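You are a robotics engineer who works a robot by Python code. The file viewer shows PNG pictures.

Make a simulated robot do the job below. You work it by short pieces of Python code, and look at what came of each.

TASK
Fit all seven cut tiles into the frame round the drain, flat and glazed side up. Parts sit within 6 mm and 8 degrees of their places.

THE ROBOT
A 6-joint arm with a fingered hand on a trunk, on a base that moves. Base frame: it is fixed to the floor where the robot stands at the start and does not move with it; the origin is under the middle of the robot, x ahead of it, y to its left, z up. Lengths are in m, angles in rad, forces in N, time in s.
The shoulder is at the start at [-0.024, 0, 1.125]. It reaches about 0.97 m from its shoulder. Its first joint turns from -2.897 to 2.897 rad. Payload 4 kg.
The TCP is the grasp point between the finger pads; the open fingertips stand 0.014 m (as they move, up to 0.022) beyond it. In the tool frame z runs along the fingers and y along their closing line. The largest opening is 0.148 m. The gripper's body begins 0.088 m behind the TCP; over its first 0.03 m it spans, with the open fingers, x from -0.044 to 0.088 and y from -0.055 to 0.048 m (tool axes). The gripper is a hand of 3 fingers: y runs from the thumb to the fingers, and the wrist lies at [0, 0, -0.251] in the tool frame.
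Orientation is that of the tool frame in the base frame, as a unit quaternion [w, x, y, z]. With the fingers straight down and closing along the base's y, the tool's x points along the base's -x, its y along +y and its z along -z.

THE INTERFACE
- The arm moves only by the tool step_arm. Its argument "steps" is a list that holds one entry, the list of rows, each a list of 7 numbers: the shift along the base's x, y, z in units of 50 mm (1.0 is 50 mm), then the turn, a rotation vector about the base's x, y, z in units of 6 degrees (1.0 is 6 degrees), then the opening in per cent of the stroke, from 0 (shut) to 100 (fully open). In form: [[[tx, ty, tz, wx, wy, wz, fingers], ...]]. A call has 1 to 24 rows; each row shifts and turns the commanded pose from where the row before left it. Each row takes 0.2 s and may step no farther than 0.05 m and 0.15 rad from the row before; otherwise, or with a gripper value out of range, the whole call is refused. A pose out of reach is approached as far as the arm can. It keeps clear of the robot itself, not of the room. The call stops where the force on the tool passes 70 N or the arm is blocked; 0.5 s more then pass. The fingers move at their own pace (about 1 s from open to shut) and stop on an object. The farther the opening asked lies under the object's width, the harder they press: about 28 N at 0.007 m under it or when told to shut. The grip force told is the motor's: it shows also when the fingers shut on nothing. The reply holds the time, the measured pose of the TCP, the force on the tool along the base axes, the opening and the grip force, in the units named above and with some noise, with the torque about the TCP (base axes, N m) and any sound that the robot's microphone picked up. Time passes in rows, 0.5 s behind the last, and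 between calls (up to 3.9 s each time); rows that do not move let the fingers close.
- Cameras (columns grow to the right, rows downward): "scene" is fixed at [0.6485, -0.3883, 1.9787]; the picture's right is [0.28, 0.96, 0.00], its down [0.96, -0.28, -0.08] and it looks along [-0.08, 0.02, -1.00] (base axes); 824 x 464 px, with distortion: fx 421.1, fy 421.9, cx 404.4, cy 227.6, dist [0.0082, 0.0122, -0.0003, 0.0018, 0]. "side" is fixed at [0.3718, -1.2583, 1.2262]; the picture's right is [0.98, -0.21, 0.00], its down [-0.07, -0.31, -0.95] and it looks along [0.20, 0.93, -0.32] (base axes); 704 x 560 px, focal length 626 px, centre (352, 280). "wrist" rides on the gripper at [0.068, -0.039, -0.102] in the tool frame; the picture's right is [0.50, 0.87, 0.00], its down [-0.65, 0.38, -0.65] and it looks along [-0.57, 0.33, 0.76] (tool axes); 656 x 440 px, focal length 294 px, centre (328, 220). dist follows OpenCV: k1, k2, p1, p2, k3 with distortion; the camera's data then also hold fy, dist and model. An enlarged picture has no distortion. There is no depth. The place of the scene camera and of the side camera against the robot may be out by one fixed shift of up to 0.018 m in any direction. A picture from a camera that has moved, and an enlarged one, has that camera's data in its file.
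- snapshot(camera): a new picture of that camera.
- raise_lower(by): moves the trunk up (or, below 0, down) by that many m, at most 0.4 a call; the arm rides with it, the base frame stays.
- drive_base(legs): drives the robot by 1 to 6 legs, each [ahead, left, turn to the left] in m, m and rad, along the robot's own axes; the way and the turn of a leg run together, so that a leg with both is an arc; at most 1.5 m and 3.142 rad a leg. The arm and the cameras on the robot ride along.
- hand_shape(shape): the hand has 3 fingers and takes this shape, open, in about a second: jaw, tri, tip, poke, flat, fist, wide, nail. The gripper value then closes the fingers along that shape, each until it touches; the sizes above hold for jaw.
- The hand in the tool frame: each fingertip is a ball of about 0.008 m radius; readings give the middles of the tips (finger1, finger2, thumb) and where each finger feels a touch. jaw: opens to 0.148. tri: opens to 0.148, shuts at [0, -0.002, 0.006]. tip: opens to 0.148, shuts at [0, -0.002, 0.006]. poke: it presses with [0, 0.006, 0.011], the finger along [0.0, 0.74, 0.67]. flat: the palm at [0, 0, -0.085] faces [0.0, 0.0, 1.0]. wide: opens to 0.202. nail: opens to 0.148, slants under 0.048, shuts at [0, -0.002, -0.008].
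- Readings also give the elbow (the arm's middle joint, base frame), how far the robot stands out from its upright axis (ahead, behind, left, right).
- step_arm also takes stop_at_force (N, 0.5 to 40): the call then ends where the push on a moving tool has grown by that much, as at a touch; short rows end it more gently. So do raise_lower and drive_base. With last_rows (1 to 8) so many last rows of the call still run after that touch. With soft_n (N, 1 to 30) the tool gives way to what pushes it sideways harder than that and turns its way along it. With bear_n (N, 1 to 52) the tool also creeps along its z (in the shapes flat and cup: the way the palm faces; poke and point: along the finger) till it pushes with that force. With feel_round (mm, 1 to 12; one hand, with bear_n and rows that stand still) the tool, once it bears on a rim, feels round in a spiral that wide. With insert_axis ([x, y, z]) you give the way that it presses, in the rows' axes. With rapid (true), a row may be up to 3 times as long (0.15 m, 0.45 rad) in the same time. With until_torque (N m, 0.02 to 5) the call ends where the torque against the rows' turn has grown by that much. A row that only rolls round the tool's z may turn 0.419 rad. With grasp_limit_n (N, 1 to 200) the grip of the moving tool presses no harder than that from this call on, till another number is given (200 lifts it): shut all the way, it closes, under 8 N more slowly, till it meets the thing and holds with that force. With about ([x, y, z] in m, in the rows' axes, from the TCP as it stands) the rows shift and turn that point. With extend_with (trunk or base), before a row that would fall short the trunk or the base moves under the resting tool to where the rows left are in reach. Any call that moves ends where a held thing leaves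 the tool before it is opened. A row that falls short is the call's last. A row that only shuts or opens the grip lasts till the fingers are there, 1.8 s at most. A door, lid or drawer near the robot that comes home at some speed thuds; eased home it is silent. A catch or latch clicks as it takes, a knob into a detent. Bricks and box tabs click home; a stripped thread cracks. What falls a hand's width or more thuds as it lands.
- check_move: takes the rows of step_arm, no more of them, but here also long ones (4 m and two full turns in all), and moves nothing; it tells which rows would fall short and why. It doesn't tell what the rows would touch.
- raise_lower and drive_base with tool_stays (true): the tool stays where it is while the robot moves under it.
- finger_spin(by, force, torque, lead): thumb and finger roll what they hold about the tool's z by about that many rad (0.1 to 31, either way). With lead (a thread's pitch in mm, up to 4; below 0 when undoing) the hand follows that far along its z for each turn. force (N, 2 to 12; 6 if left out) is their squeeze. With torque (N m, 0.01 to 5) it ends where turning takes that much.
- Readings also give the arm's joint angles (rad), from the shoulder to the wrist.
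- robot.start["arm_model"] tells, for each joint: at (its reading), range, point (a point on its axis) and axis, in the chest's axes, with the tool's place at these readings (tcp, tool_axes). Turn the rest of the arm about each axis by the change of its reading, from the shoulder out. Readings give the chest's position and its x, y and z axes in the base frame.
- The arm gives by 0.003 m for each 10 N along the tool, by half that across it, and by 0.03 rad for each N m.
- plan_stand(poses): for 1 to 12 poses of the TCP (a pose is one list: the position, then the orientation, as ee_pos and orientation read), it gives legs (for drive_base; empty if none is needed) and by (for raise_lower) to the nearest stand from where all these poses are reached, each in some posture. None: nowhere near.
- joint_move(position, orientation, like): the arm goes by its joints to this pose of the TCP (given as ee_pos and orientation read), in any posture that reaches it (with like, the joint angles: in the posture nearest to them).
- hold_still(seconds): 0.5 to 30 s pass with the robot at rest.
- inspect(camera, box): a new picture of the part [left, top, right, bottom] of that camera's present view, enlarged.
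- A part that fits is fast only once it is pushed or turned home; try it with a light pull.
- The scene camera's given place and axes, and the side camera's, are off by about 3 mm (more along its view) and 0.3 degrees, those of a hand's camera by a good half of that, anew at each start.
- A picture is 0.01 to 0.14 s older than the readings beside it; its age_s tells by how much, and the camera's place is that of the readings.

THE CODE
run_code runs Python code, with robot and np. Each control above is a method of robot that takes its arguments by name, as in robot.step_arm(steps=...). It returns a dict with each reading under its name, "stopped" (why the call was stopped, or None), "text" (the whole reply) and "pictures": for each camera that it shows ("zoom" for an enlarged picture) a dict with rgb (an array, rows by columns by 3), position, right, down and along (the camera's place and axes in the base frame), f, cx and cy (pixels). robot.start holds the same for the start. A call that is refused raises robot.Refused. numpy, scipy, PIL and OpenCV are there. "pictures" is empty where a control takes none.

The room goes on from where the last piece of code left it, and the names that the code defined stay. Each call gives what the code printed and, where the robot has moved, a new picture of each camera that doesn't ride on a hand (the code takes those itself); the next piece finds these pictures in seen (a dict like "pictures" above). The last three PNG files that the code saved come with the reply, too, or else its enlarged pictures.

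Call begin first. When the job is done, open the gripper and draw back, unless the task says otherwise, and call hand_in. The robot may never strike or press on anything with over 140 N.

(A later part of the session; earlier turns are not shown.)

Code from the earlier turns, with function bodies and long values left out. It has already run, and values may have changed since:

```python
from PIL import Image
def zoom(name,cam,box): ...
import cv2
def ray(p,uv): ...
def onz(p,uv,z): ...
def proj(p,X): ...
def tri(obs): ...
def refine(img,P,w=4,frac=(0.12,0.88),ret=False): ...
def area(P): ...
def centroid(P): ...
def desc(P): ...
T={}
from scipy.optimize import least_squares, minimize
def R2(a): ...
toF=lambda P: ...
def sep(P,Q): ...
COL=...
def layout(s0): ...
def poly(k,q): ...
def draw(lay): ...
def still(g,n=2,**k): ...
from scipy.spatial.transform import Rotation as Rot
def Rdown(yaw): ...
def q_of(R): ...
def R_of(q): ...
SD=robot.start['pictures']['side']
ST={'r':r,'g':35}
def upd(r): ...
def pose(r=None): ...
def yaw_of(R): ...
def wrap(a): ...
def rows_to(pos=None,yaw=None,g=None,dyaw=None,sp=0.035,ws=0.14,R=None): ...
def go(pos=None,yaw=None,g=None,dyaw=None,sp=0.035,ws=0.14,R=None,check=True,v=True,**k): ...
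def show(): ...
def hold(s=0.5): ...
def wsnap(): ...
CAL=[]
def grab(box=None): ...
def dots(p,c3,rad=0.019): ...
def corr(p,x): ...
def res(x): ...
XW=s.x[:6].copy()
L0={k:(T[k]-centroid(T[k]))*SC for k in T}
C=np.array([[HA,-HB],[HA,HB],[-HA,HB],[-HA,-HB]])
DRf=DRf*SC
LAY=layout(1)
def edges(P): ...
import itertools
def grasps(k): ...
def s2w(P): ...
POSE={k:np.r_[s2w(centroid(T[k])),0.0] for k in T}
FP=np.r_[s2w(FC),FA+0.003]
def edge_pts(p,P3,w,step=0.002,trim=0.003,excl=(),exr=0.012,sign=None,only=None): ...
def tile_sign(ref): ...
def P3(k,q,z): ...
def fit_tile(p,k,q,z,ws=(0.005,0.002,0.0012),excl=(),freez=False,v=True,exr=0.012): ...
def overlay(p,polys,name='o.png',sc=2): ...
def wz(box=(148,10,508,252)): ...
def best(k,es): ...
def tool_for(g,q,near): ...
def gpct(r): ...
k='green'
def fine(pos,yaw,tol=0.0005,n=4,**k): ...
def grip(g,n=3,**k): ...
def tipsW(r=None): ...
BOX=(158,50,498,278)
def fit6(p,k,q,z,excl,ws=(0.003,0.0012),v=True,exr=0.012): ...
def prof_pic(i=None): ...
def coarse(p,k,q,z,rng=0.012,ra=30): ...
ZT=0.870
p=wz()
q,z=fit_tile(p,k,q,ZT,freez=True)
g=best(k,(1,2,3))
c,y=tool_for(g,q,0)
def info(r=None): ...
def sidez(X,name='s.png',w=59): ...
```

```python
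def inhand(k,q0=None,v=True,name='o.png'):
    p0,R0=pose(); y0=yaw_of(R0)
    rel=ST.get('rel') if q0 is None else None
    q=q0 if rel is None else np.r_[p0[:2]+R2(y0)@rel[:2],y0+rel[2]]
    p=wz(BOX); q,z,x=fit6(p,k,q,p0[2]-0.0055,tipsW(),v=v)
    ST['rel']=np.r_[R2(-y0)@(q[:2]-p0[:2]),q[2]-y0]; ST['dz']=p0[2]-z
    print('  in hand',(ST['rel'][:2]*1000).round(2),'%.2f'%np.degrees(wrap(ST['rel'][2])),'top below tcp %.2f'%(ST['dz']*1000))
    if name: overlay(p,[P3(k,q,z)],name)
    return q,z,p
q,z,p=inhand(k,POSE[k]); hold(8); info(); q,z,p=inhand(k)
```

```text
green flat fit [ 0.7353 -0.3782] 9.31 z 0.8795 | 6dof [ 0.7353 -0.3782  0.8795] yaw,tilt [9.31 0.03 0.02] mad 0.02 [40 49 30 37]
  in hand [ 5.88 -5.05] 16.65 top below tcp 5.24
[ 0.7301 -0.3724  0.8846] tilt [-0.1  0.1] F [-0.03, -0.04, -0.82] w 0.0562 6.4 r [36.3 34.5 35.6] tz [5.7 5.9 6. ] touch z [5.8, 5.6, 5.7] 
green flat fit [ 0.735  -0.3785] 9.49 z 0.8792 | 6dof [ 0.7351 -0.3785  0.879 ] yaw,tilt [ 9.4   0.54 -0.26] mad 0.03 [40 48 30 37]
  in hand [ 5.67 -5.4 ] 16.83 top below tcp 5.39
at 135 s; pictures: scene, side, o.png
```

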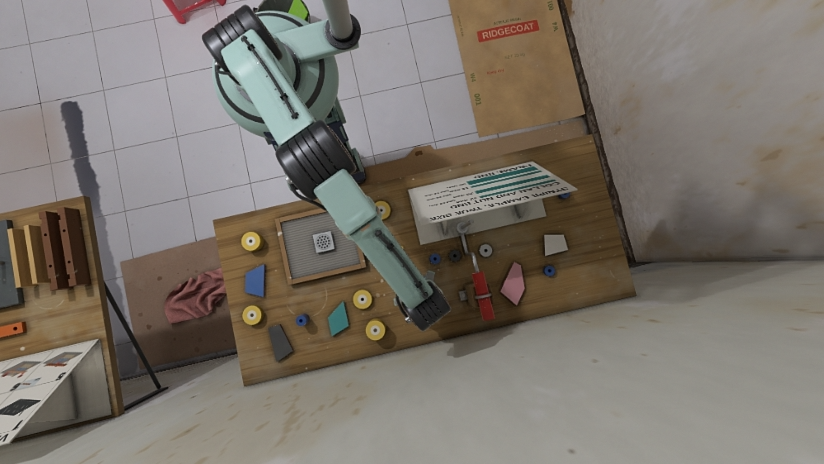

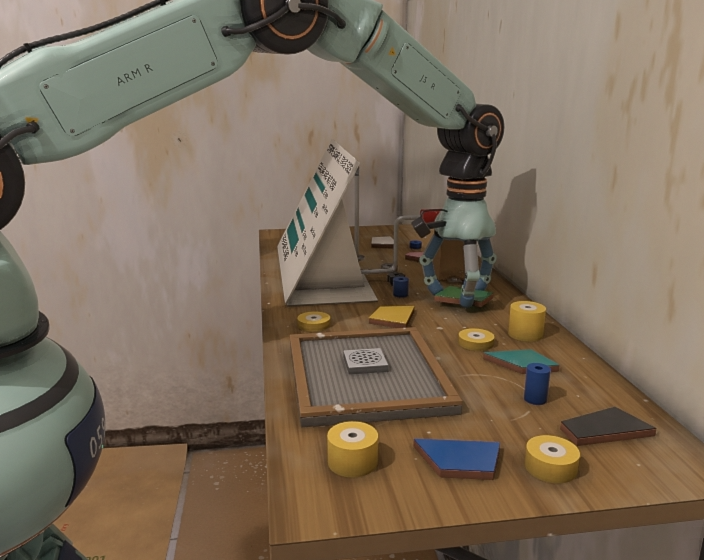

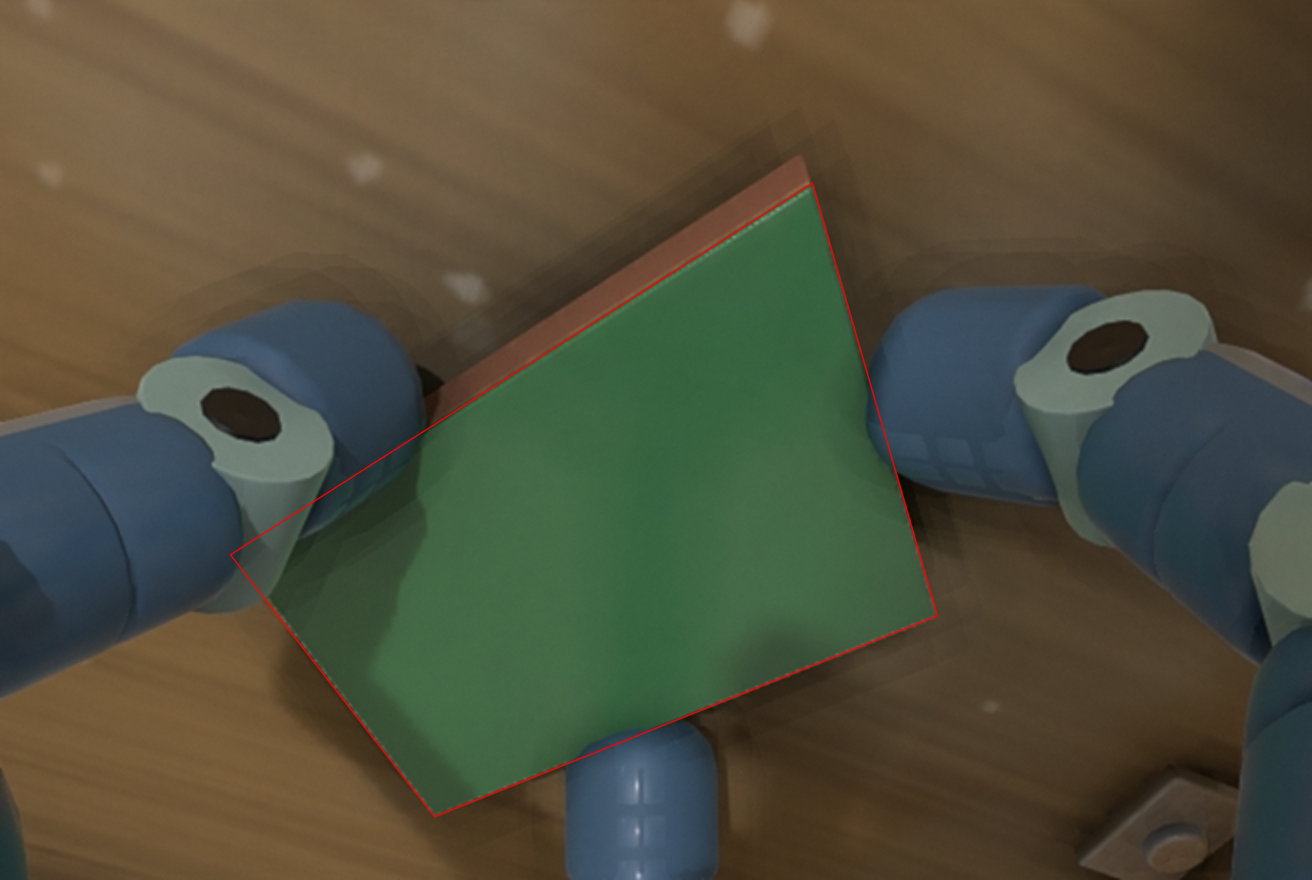

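```python
ZF=0.8773
def fw(P,fp=None): 
    fp=FP if fp is None else fp; return np.array(P)@R2(fp[2]).T+fp[:2]
def target(k,fp=None,off=(0,0)):
    fp=FP if fp is None else fp; return np.r_[fw(LAY[k][:2]+off,fp),LAY[k][2]+fp[2]]
def first_edge(test,thr=0.06):
    def f(prof):
        ins=prof[:8].mean(0)
        if not test(ins) or prof[:8].std(0).max()>8: return None
        g=np.linalg.norm(prof[6:]-prof[:-6],axis=1)
        ch=prof/(prof.sum(1,keepdims=True)+20); g=g/ins.sum()+np.linalg.norm(ch[6:]-ch[:-6],axis=1)*1.5
        if g.max()<thr: return None
        j=np.argmax(g>max(thr*0.9,0.4*g.max()))
        while j+1<len(g) and g[j+1]>g[j]: j+=1
        if j<3 or j>len(g)-4: return None
        return (g[j-3:j+4]**2@np.arange(j-3,j+4))/(g[j-3:j+4]**2).sum()+3
    return f
iswood=lambda c: c[0]>1.2*c[1] and c[1]>1.15*c[2] and c[0]>70 and c[0]<1.6*c[1]
issteel=lambda c: abs(c[0]-c[2])<0.1*c[0] and abs(c[0]-c[1])<0.08*c[0] and c[0]>95
def fit_frame(ps,fp=None,z=ZF,freez=False,v=True,ws=(0.003,0.0015,0.001)):
    fp=np.array(FP if fp is None else fp); ps=ps if isinstance(ps,list) else [ps]
    polys=[(C[::-1],0,iswood),(DRf,0.004,issteel)]
    for w in ws:
        A=[];Nn=[];O=[];D=[];dz=[];ids=[]
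        for p in ps:
          for pi,(P,h,tst) in enumerate(polys):
            t,N,L=edges(P)
            for i,uv in edge_pts(p,np.c_[fw(P,fp),np.full(4,z+h)],w,sign=first_edge(tst),step=0.002):
                o,d=ray(p,uv);A.append(P[i]);Nn.append(N[i]);O.append(o);D.append(d);dz.append(h);ids.append(pi*4+i)
        A,Nn,O,D,dz,ids=map(np.array,(A,Nn,O,D,dz,ids))
        def rs(x):
            X=(O+D*(((x[3] if freez else z)+dz-O[:,2])/D[:,2])[:,None])[:,:2]
            return ((((X-x[:2])@R2(x[2]))-A)*Nn).sum(1)*1000
        s=least_squares(lambda x:np.r_[rs(x),(x[3]-ZF)*300,(x[2]-FP[2])*60,(x[:2]-FP[:2])*100],np.r_[fp,z],loss='cauchy',f_scale=max(0.25,w*200),x_scale=[.001,.001,.02,.001])
        fp=s.x[:3]; z=s.x[3] if freez else z
    e=rs(s.x)
    if v: print('frame',fp[:2],'%.2f z %.4f'%(np.degrees(fp[2]),z),[(int((ids==i).sum()),round(float(np.median(e[ids==i])),1)) if (ids==i).any() else None for i in range(8)],'mad %.2f'%np.median(np.abs(e)))
    return fp,z
def fpolys(fp,z=ZF): return [np.c_[fw(C,fp),np.full(4,z)],np.c_[fw(DRf,fp),np.full(4,z+0.004)]]
print(FP)
fs=[np.r_[fit_frame([corr(c_['w'],XW),corr(c_['z'],XW)],freez=True)] for c_ in CAL]
FP=np.median(fs,0)[:3]; print(np.median(fs,0),np.std(fs,0))
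def tool_at(qt):
    y=qt[2]-ST['rel'][2]; return qt[:2]-R2(y)@ST['rel'][:2],y
def j7_dy(y,c):
    """turn to yaw y that keeps the last joint in range at place c"""
    r=ST['r'];b=r['robot x, y, heading'];J=r['joint angles'];y0=yaw_of(pose()[1])
    j1=-(np.arctan2(c[1]-b[1],c[0]-b[0]+0.02)-b[2]); d=wrap(y-y0); opts=[(abs(dd),dd) for dd in (d,d-2*np.pi,d+2*np.pi) if abs(J[6]+J[0]-j1-dd)<2.9]
    return min(opts)[1]
ct,yt=tool_at(target(k)); print(ct,np.degrees(yt),np.degrees(j7_dy(yt,ct)))
p0=pose()[0]; go([p0[0],p0[1],0.922],sp=0.008,v=False); go([0.60,-0.55,0.922],sp=0.02,v=False); go([ct[0],ct[1],0.915],dyaw=j7_dy(yt,ct),sp=0.02,ws=0.12); hold(); info()
q,z,p=inhand(k,name=None); pw=corr(wsnap()[0],XW); fp,zf=fit_frame([pw,p],freez=True); overlay(pw,[P3(k,q,z)]+fpolys(fp,zf))
```

```text
[ 0.5258 -0.5859 -0.0582]
frame [ 0.5247 -0.5867] -3.60 z 0.8778 [(33, 0.0), (108, -0.1), (157, 0.1), (23, -0.1), (42, 0.5), (44, -0.0), (42, -0.3), (44, 0.5)] mad 0.18
frame [ 0.526  -0.5863] -3.47 z 0.8773 [(136, -0.2), (130, 0.3), (138, 0.0), None, (42, 0.5), (44, 0.4), (42, -0.2), (44, -0.1)] mad 0.20
frame [ 0.5254 -0.5855] -3.51 z 0.8755 [(30, 0.1), (89, 0.0), (154, -0.0), (102, 0.1), (42, 0.1), (44, 0.3), (42, 0.4), (44, 0.5)] mad 0.19
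frame [ 0.526  -0.5861] -3.33 z 0.8768 [(143, 0.1), None, (156, -0.0), (67, 0.1), (42, -0.0), (44, 0.1), (42, 0.3), (44, 0.1)] mad 0.13
frame [ 0.5268 -0.5859] -3.77 z 0.8761 [(144, 0.2), (67, -0.0), (78, 0.1), (115, -0.3), (42, -0.1), (44, 0.7), (41, 0.2), (41, -0.2)] mad 0.19
frame [ 0.5257 -0.5867] -3.64 z 0.8766 [(150, -0.2), (107, 0.2), (64, 0.1), (44, -0.2), (42, 0.2), (44, 0.6), (42, 0.0), (43, -0.4)] mad 0.22
frame [ 0.5266 -0.5873] -3.73 z 0.8754 [(112, 0.3), (20, -0.2), (56, 0.1), (83, -0.4), (42, -0.1), (44, 0.6), (41, 0.3), (40, -0.1)] mad 0.27
frame [ 0.5262 -0.5858] -3.68 z 0.8758 [(26, -0.2), (20, 0.0), (119, -0.1), (77, 0.2), (42, 0.1), (44, -0.0), (42, 0.4), (44, 0.3)] mad 0.18
frame [ 0.5248 -0.5855] -3.80 z 0.8763 [(20, -0.2), (84, -0.1), (117, 0.2), (13, -0.0), (42, 0.4), (44, 0.0), (42, -0.3), (44, 0.6)] mad 0.21
[ 0.526  -0.5861 -0.0636  0.8763] [0.0007 0.0006 0.0025 0.0008]
[ 0.5284 -0.648 ] 125.27849125346688 -227.38311419683802
[ 0.5289 -0.6466  0.9149] yaw 125.23 tilt [ 0.05 -0.41] F [0.4, 0.1, -1.6] w 0.0558 6.0 J [0.14 0.35 0.   2.12 0.02 0.55 2.36]
[ 0.5289 -0.6466  0.9146] tilt [ 0.  -0.4] F [-0.23, -0.29, -0.93] w 0.0558 5.4 r [36.2 35.8 35.6] tz [5.9 5.9 6. ] touch z [6.6, 5.9, 5.8] 
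green flat fit [ 0.5292 -0.6393] 141.85 z 0.9075 | 6dof [ 0.5296 -0.6393  0.9083] yaw,tilt [142.14  -1.07  -0.21] mad 0.04 [39 49 30 38]
  in hand [ 5.78 -4.42] 16.62 top below tcp 7.06
frame [ 0.5269 -0.5856] -3.52 z 0.8757 [(90, -0.2), (11, 1.3), (69, -0.0), (97, 0.0), None, (24, -0.0), (30, 0.1), None] mad 0.11
at 147 s; pictures: scene, side, o.png
```

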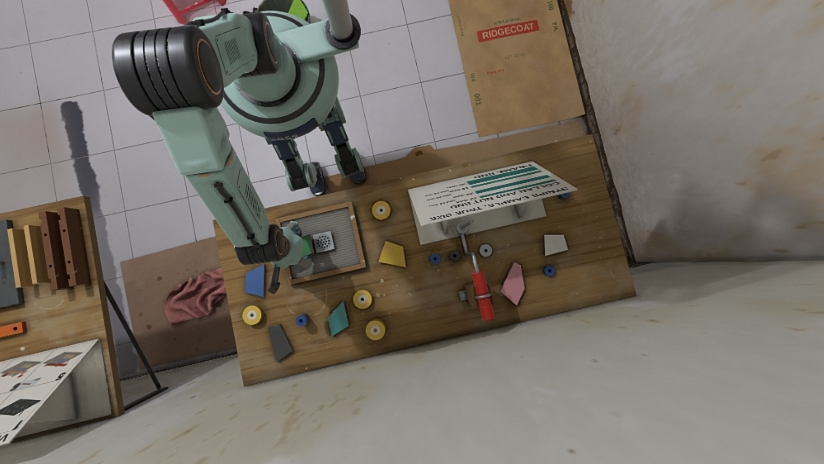

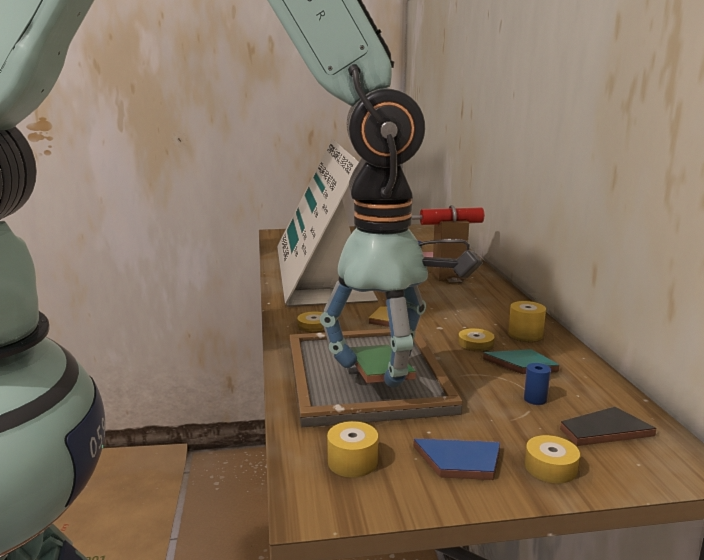

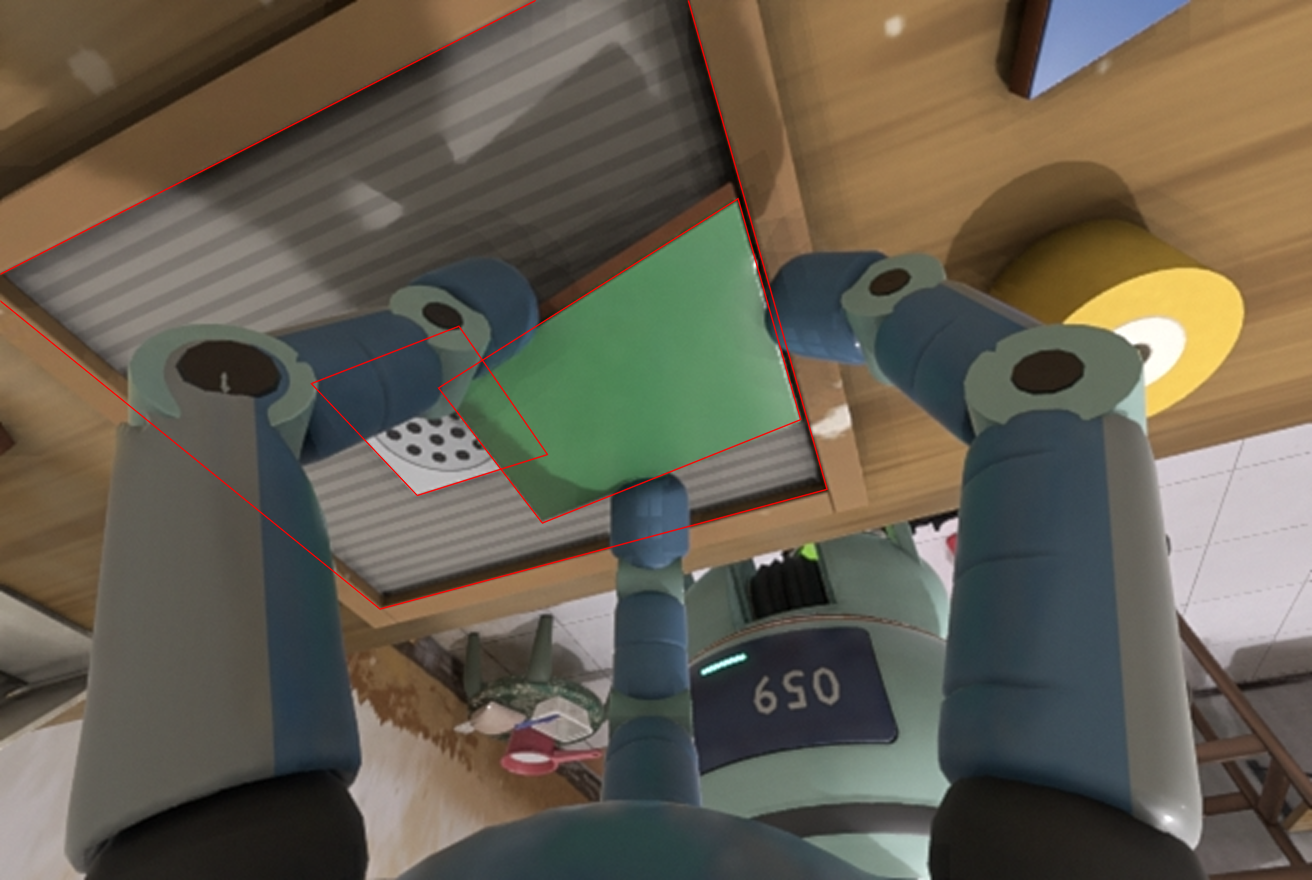

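```python
ZF=0.8763
def measure(k,off=(0,0),name='o.png'):
    q,z,p=inhand(k,name=None,v=False); pw=corr(wsnap()[0],XW); fp,zf=fit_frame([pw,p],freez=True)
    qt=target(k,fp,off); e=np.r_[qt[:2]-q[:2],wrap(qt[2]-q[2])]
    print('  to go mm',(e[:2]*1000).round(2),'deg %.2f'%np.degrees(e[2]),'tile bottom over bed %.1f'%((z-0.010-(zf-0.006))*1000))
    if name: overlay(pw,[P3(k,q,z)]+fpolys(fp,zf),name)
    return e,q,z,fp,zf
def nudge(dx=0,dy=0,dz=0,da=0,n=1,rest=1,level=False,**kw):
    w=np.array([0,0,da])
    if level: R0=pose()[1]; w=w+Rot.from_matrix(Rdown(yaw_of(R0))@R0.T).as_rotvec()
    row=[dx/0.05/n,dy/0.05/n,dz/0.05/n]+list(np.degrees(w)/6/n)+[ST['g']]
    return upd(robot.step_arm(steps=[[[float(x) for x in row]]*n+[[0,0,0,0,0,0,ST['g']]]*rest],**kw))
def correct(e,q,dz=0,gain=1,**kw):
    c0=pose()[0][:2]; d=e[:2]+(R2(e[2])-np.eye(2))@(c0-q[:2]); return nudge(d[0]*gain,d[1]*gain,dz,e[2]*gain,**kw)
e,q,z,fp,zf=measure(k,name=None)
correct(e,q,dz=0.8995-pose()[0][2],n=3,level=True); info()
for i in range(3):
    e,q,z,fp,zf=measure(k,name=None)
    if np.abs(e[:2]).max()<0.0007 and abs(e[2])<0.01: break
    correct(e,q,gain=0.8)
nudge(dz=-0.012,n=8,rest=0,stop_at_force=1.5); info()
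e,q,z,fp,zf=measure(k); sidez(pose()[0]-[0,0,0.005])
```

```text
in hand [ 5.77 -4.43] 16.63 top below tcp 7.05
frame [ 0.5269 -0.5856] -3.53 z 0.8757 [(94, -0.3), (10, 1.3), (69, -0.0), (98, 0.0), None, (24, -0.0), (30, 0.1), None] mad 0.11
  to go mm [ 1.39 -0.4 ] deg 0.36 tile bottom over bed 27.9
[ 0.5288 -0.6458  0.8987] tilt [0.2 0. ] F [0.0, -0.5, -0.8] w 0.0558 5.8 r [36.2 35.8 35.6] tz [5.9 5.9 6. ] touch z [5.4, 6.7, 5.7] 
  in hand [ 5.83 -4.27] 16.45 top below tcp 4.59
frame [ 0.525  -0.5846] -3.50 z 0.8778 [(78, -0.2), (4, 1.1), (64, -0.0), (86, 0.0), None, (32, -0.0), (40, 0.0), None] mad 0.11
  to go mm [-0.08 -0.08] deg -0.10 tile bottom over bed 12.3
[ 0.5302 -0.6457  0.8926] tilt [ 0.1 -0.1] F [0.4, 0.0, 0.3] w 0.0559 6.0 r [36.2 35.8 35.6] tz [5.9 5.9 6. ] touch z [8.4, 5.8, 5.8] stopped in row 7: the force on the tool changed by as much as was asked; the commanded pose now lies on the row's line, as far along as the tool got
  in hand [ 5.18 -4.84] 16.36 top below tcp 6.26
frame [ 0.5271 -0.5845] -3.50 z 0.8763 [(75, -0.1), (1, 1.5), (62, 0.0), (85, 0.0), None, (32, -0.0), (42, 0.0), None] mad 0.09
  to go mm [-0.28  0.09] deg 0.00 tile bottom over bed 6.0
at 150 s; pictures: scene, side, o.png, s.png
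```

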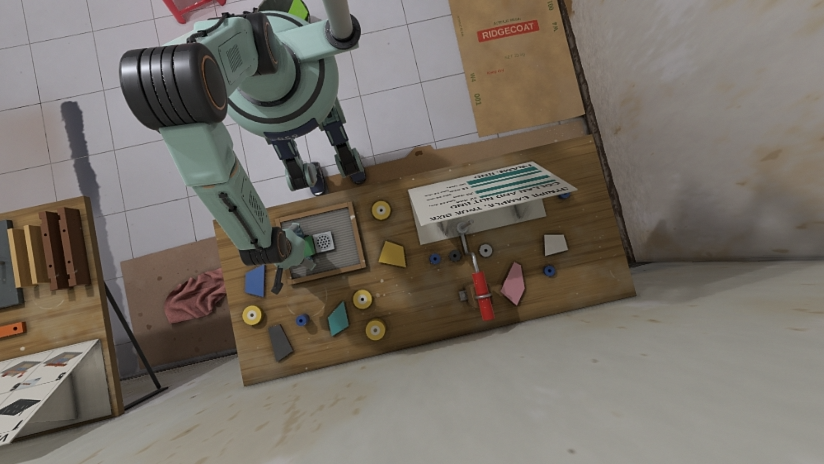

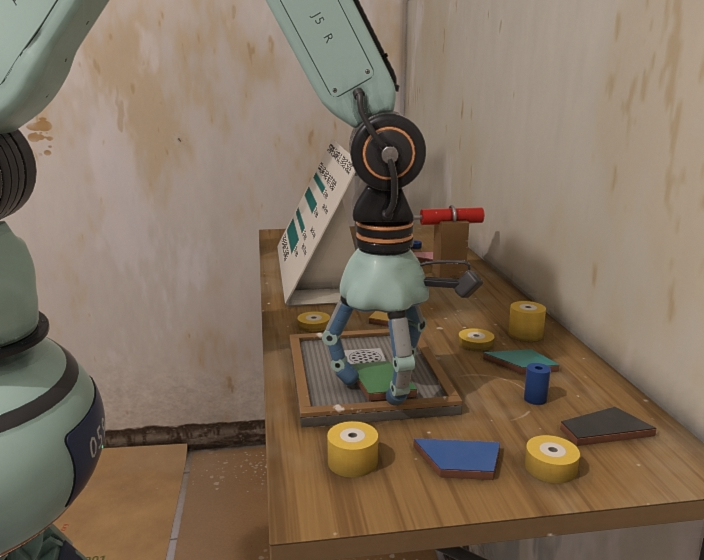

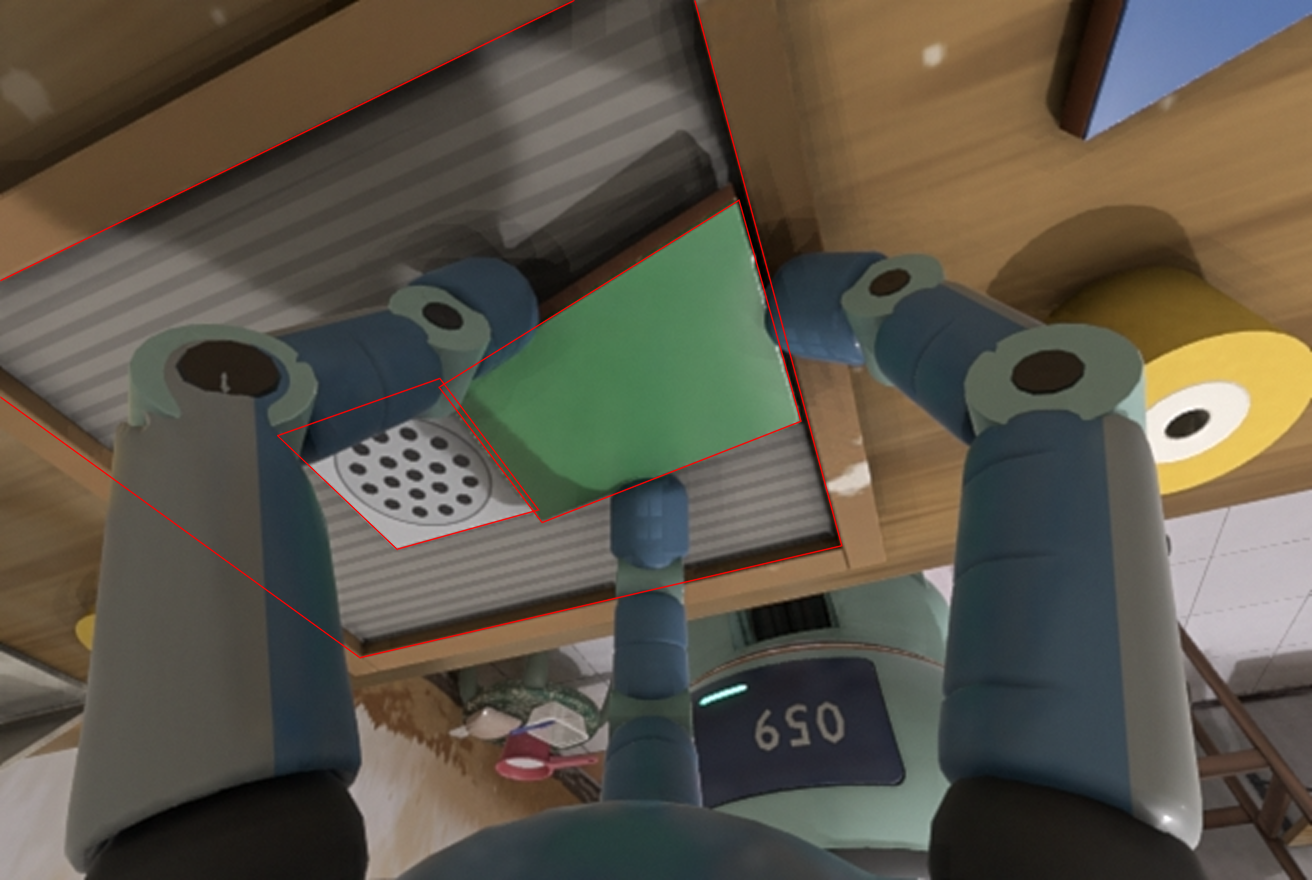

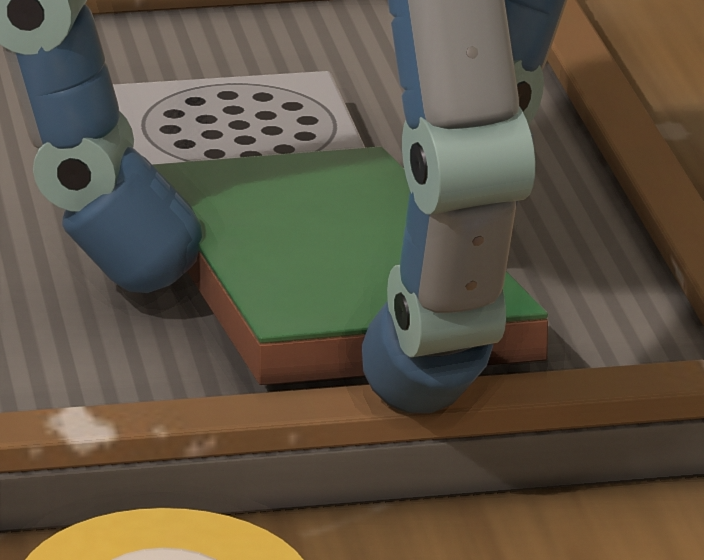

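```python
def survey(keys,name='o.png',v=True):
    p=wz((108,0,548,295)); pw=corr(wsnap()[0],XW); fp,zf=fit_frame([pw,p],freez=True); polys=fpolys(fp,zf); out={}
    for kk in keys:
        try:
            qt=target(kk,fp); q,z=fit_tile(pw,kk,qt,zf+0.004,ws=(0.004,0.002,0.0012),v=False); q2,z2=fit_tile(pw,kk,q,zf+0.004,ws=(0.0015,),freez=True,v=False)
            d=R2(-fp[2])@(q[:2]-qt[:2]); out[kk]=np.r_[d,wrap(q[2]-qt[2])]
            print(' ',kk,'off mm',(d*1000).round(2),'deg %.2f'%np.degrees(wrap(q[2]-qt[2])),'free z over drain %.1f'%((z2-zf-0.004)*1000)); polys.append(P3(kk,q,z))
        except Exception as ex: print(kk,'no fit',ex)
    overlay(pw,polys,name); return out
r=grip(47,3); info()
nudge(dz=0.035,n=4); info()
survey(['green']); sidez(np.r_[target(k)[:2],0.885])
```

```text
[ 0.5303 -0.6457  0.8925] tilt [0.2 0. ] F [-0.13, -0.06, 0.05] w 0.07 0.1 r [44.  42.5 43.2] tz [5.8 6.  5.3] touch z [] 
[ 0.5308 -0.646   0.9285] tilt [0.2 0. ] F [0.2, -0.4, 0.6] w 0.0699 0.0 r [44.  42.5 43.2] tz [5.8 6.  5.3] touch z [] 
frame [ 0.5263 -0.5857] -3.44 z 0.8756 [(147, -0.1), (39, 1.2), (118, -0.0), (133, 0.0), None, (26, -0.0), (42, 0.0), (35, -0.2)] mad 0.11
  green off mm [0.55 1.13] deg 0.50 free z over drain 1.5
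at 153 s; pictures: scene, side, o.png, s.png
```

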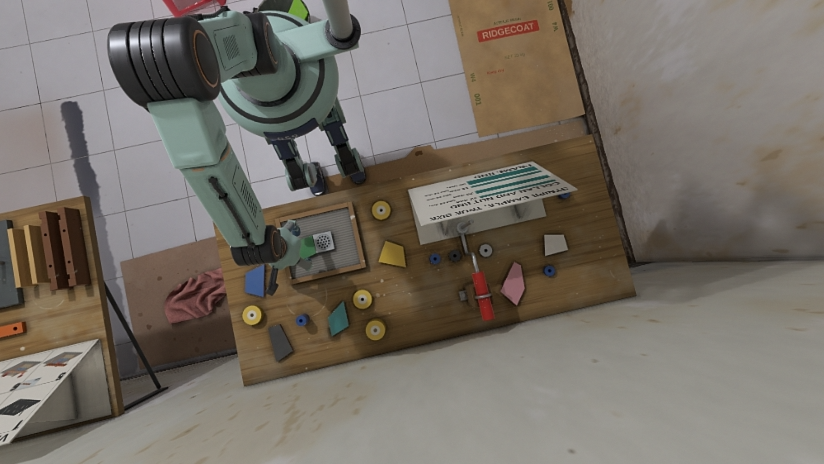

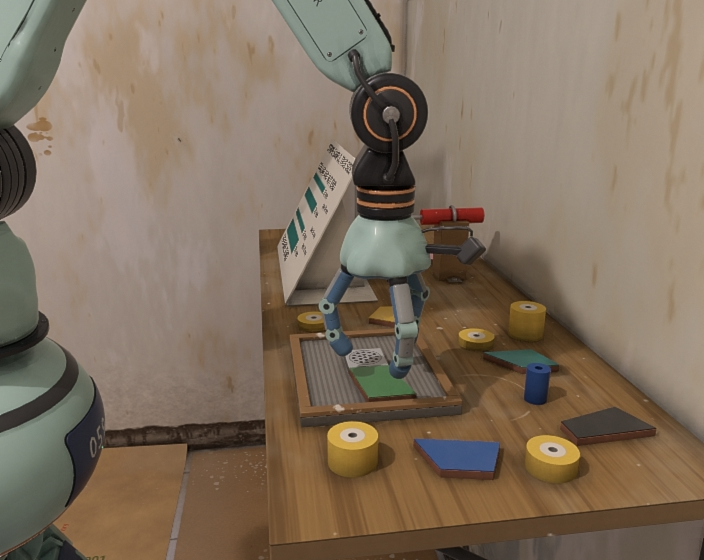

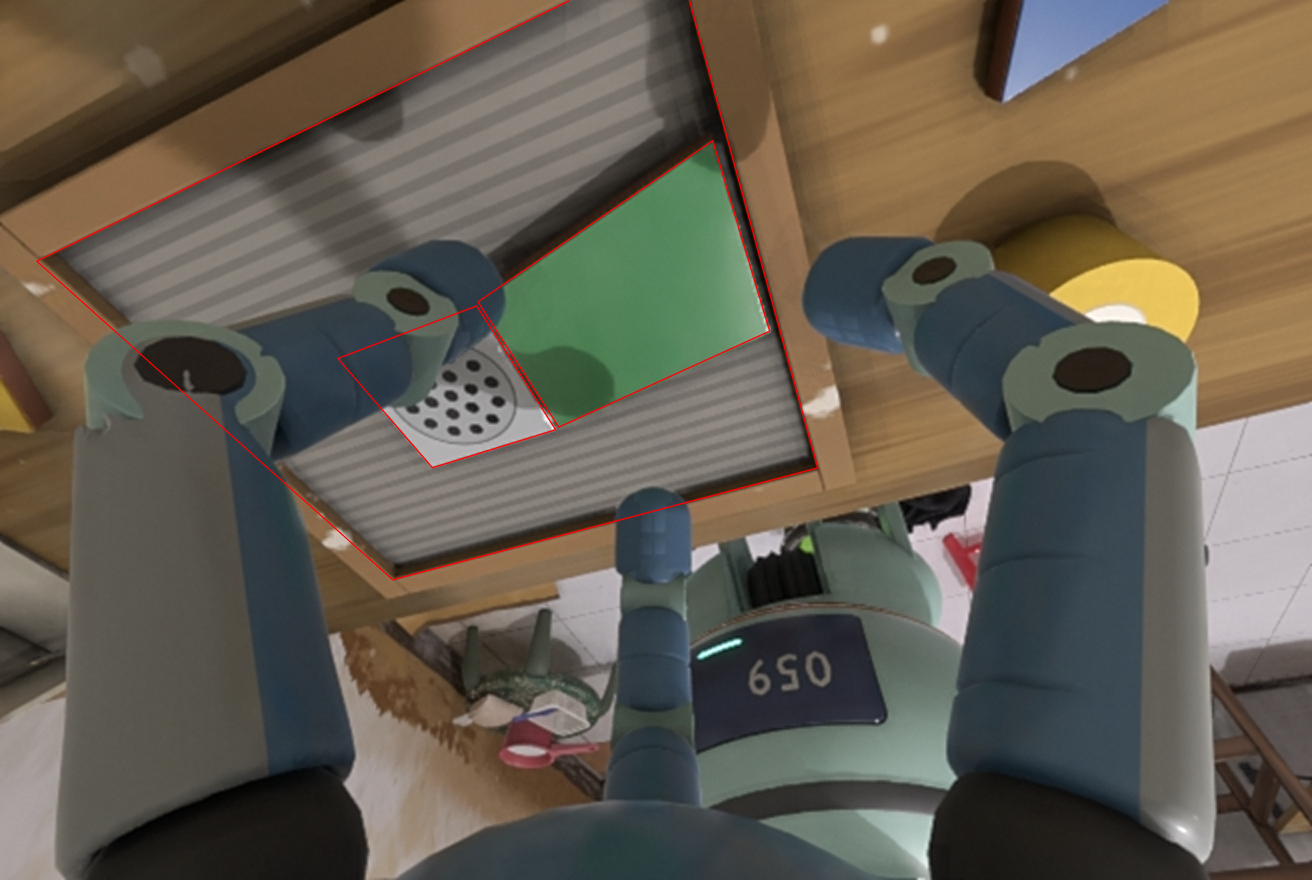

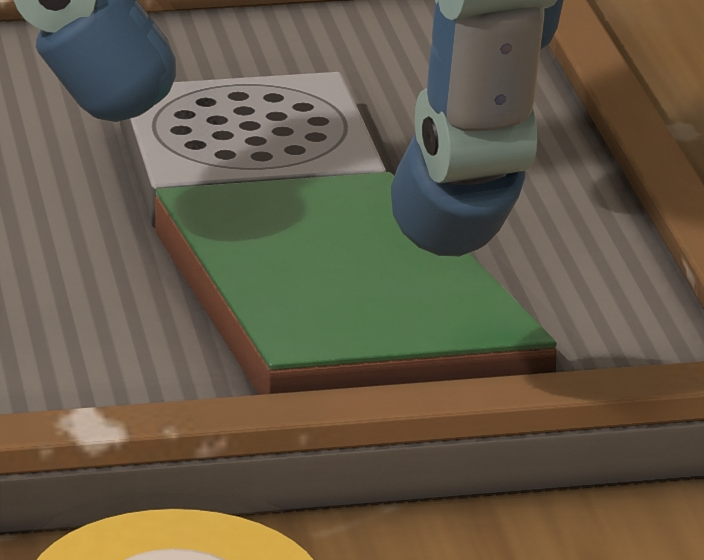

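```python
def grasps(k,mgmin=0.001):
    P=L0[k];t,N,L=edges(P);out=[]
    for es in itertools.product(range(len(P)),repeat=3):
        if len(set(es))<2 or es[0]!=min(es): continue
        for ph in np.radians(np.arange(0,360,1.0)):
            U=np.array([[np.cos(ph+i*2*np.pi/3),np.sin(ph+i*2*np.pi/3)] for i in range(3)])
            ca=np.array([U[i]@N[es[i]] for i in range(3)])
            if ca.min()<0.42: continue
            A=np.array([[*N[e],ca[i]] for i,e in enumerate(es)]);b=np.array([N[e]@P[e]+0.0087-0.003*ca[i] for i,e in enumerate(es)])
            if abs(np.linalg.det(A))<0.05: continue
            cx,cy,rr=np.linalg.solve(A,b)
            if rr<0.015: continue
            B=np.array([cx,cy])+(rr+0.003)*U; s=np.array([(B[i]-P[e])@t[e] for i,e in enumerate(es)])
            mg=np.minimum(s,L[list(es)]-s).min()
            if mg<mgmin: continue
            out.append(dict(es=es,ph=ph,c=np.array([cx,cy]),r=rr,mg=mg,al=np.degrees(np.arccos(np.clip(ca,-1,1))),B=B))
    return out
G={kk:grasps(kk) for kk in T}
pan=[]
for kk in T:
    im=np.full((380,380,3),120,np.uint8);f=lambda P:np.round(np.stack([P[:,1]*3000+190,P[:,0]*3000+190],1)).astype(np.int32)
    Rk=R2(LAY[kk][2]); cv2.fillPoly(im,[f(L0[kk]@Rk.T)],COL[kk])
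    for j,es in enumerate(dict.fromkeys(g['es'] for g in G[kk])):
        g=best(kk,es)
        print(kk,j,es,'ph',round(np.degrees(g['ph'])),'c',(g['c']*1000).round(1),'r %.1f mg %.1f'%(g['r']*1000,g['mg']*1000),g['al'].round(0))
        for b in f(g['B']@Rk.T): cv2.circle(im,tuple(map(int,b)),26,[(255,0,0),(0,255,0),(0,0,255),(0,0,0),(255,255,255),(255,0,255)][j%6],2)
    pan.append(im)
pan.append(cv2.resize(draw(LAY),(380,380)))
Image.fromarray(np.vstack([np.hstack(pan[:4]),np.hstack(pan[4:])])).save('g.png')
for g in G['teal'][::3]: print(g['es'],round(np.degrees(g['ph'])),(g['c']*1000).round(1),'r %.1f mg %.1f'%(g['r']*1000,g['mg']*1000),g['al'].round(0))
```

```text
blue 0 (0, 1, 2) ph 226 c [ 5.2 -2.9] r 34.8 mg 9.8 [27. 17. 32.]
blue 1 (0, 2, 3) ph 283 c [-6.  -0.3] r 34.7 mg 14.7 [30. 31. 27.]
blue 2 (1, 2, 3) ph 315 c [ 0.3 -8.4] r 35.5 mg 2.0 [14.  1.  5.]
dark 0 (0, 1, 3) ph 6 c [13.4  2.2] r 30.4 mg 24.2 [12. 24. 24.]
dark 1 (1, 2, 3) ph 66 c [-19.6  -1.3] r 30.5 mg 14.5 [36.  6. 36.]
teal 0 (0, 2, 3) ph 299 c [ 1.1 -2.2] r 34.9 mg 2.3 [33. 27. 32.]
teal 1 (1, 2, 3) ph 341 c [ 7.  -4.2] r 33.5 mg 1.1 [34. 15. 10.]
yellow 0 (0, 1, 2) ph 296 c [-0.9 -0.6] r 40.1 mg 6.9 [37. 26. 31.]
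yellow 1 (0, 1, 3) ph 329 c [-5.9 -0. ] r 36.4 mg 6.3 [ 4.  7. 26.]
yellow 2 (0, 2, 3) ph 13 c [ 2.4 -1.4] r 38.1 mg 9.9 [40. 12. 18.]
green 0 (0, 1, 3) ph 314 c [ 4.9 -4.8] r 37.0 mg 18.6 [10. 32. 32.]
green 1 (1, 2, 3) ph 14 c [-4.5  4.8] r 35.8 mg 21.4 [28. 10. 28.]
pink 0 (0, 2, 4) ph 325 c [10.4 -5.9] r 35.6 mg 5.5 [22.  3. 22.]
pink 1 (1, 2, 4) ph 5 c [7.7 2.3] r 38.9 mg 14.1 [42. 43. 18.]
pink 2 (2, 3, 4) ph 33 c [-21.3  11.7] r 35.8 mg 7.8 [49. 16. 46.]
white 0 (0, 1, 2) ph 316 c [ 1.1 -2.3] r 38.3 mg 2.8 [42. 12. 32.]
white 1 (0, 2, 3) ph 21 c [-0.9  0. ] r 32.2 mg 10.4 [23. 23.  7.]
(0, 2, 3) 279 [-12.8   5.5] r 36.7 mg 1.7 [13. 47. 52.]
(0, 2, 3) 282 [-10.6   4.3] r 36.1 mg 4.6 [16. 44. 49.]
(0, 2, 3) 285 [-8.5  3.1] r 35.6 mg 4.2 [19. 41. 46.]
(0, 2, 3) 288 [-6.4  1.9] r 35.3 mg 3.8 [22. 38. 43.]
(0, 2, 3) 291 [-4.3  0.8] r 35.0 mg 3.4 [25. 35. 40.]
(0, 2, 3) 294 [-2.3 -0.3] r 34.9 mg 3.0 [28. 32. 37.]
(0, 2, 3) 297 [-0.2 -1.5] r 34.9 mg 2.6 [31. 29. 34.]
(0, 2, 3) 300 [ 1.8 -2.6] r 35.0 mg 2.2 [34. 26. 31.]
(0, 2, 3) 303 [ 3.9 -3.7] r 35.2 mg 1.8 [37. 23. 28.]
(0, 2, 3) 306 [ 5.9 -4.9] r 35.4 mg 1.4 [40. 20. 25.]
(0, 2, 3) 309 [ 8.  -6.1] r 35.9 mg 1.0 [43. 17. 22.]
(1, 2, 3) 334 [ 9.7 -6.1] r 34.3 mg 2.5 [41.  8.  3.]
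(1, 2, 3) 337 [ 8.5 -5.3] r 33.9 mg 1.9 [38. 11.  6.]
(1, 2, 3) 340 [ 7.4 -4.5] r 33.6 mg 1.3 [35. 14.  9.]
at 153 s; pictures: g.png
```

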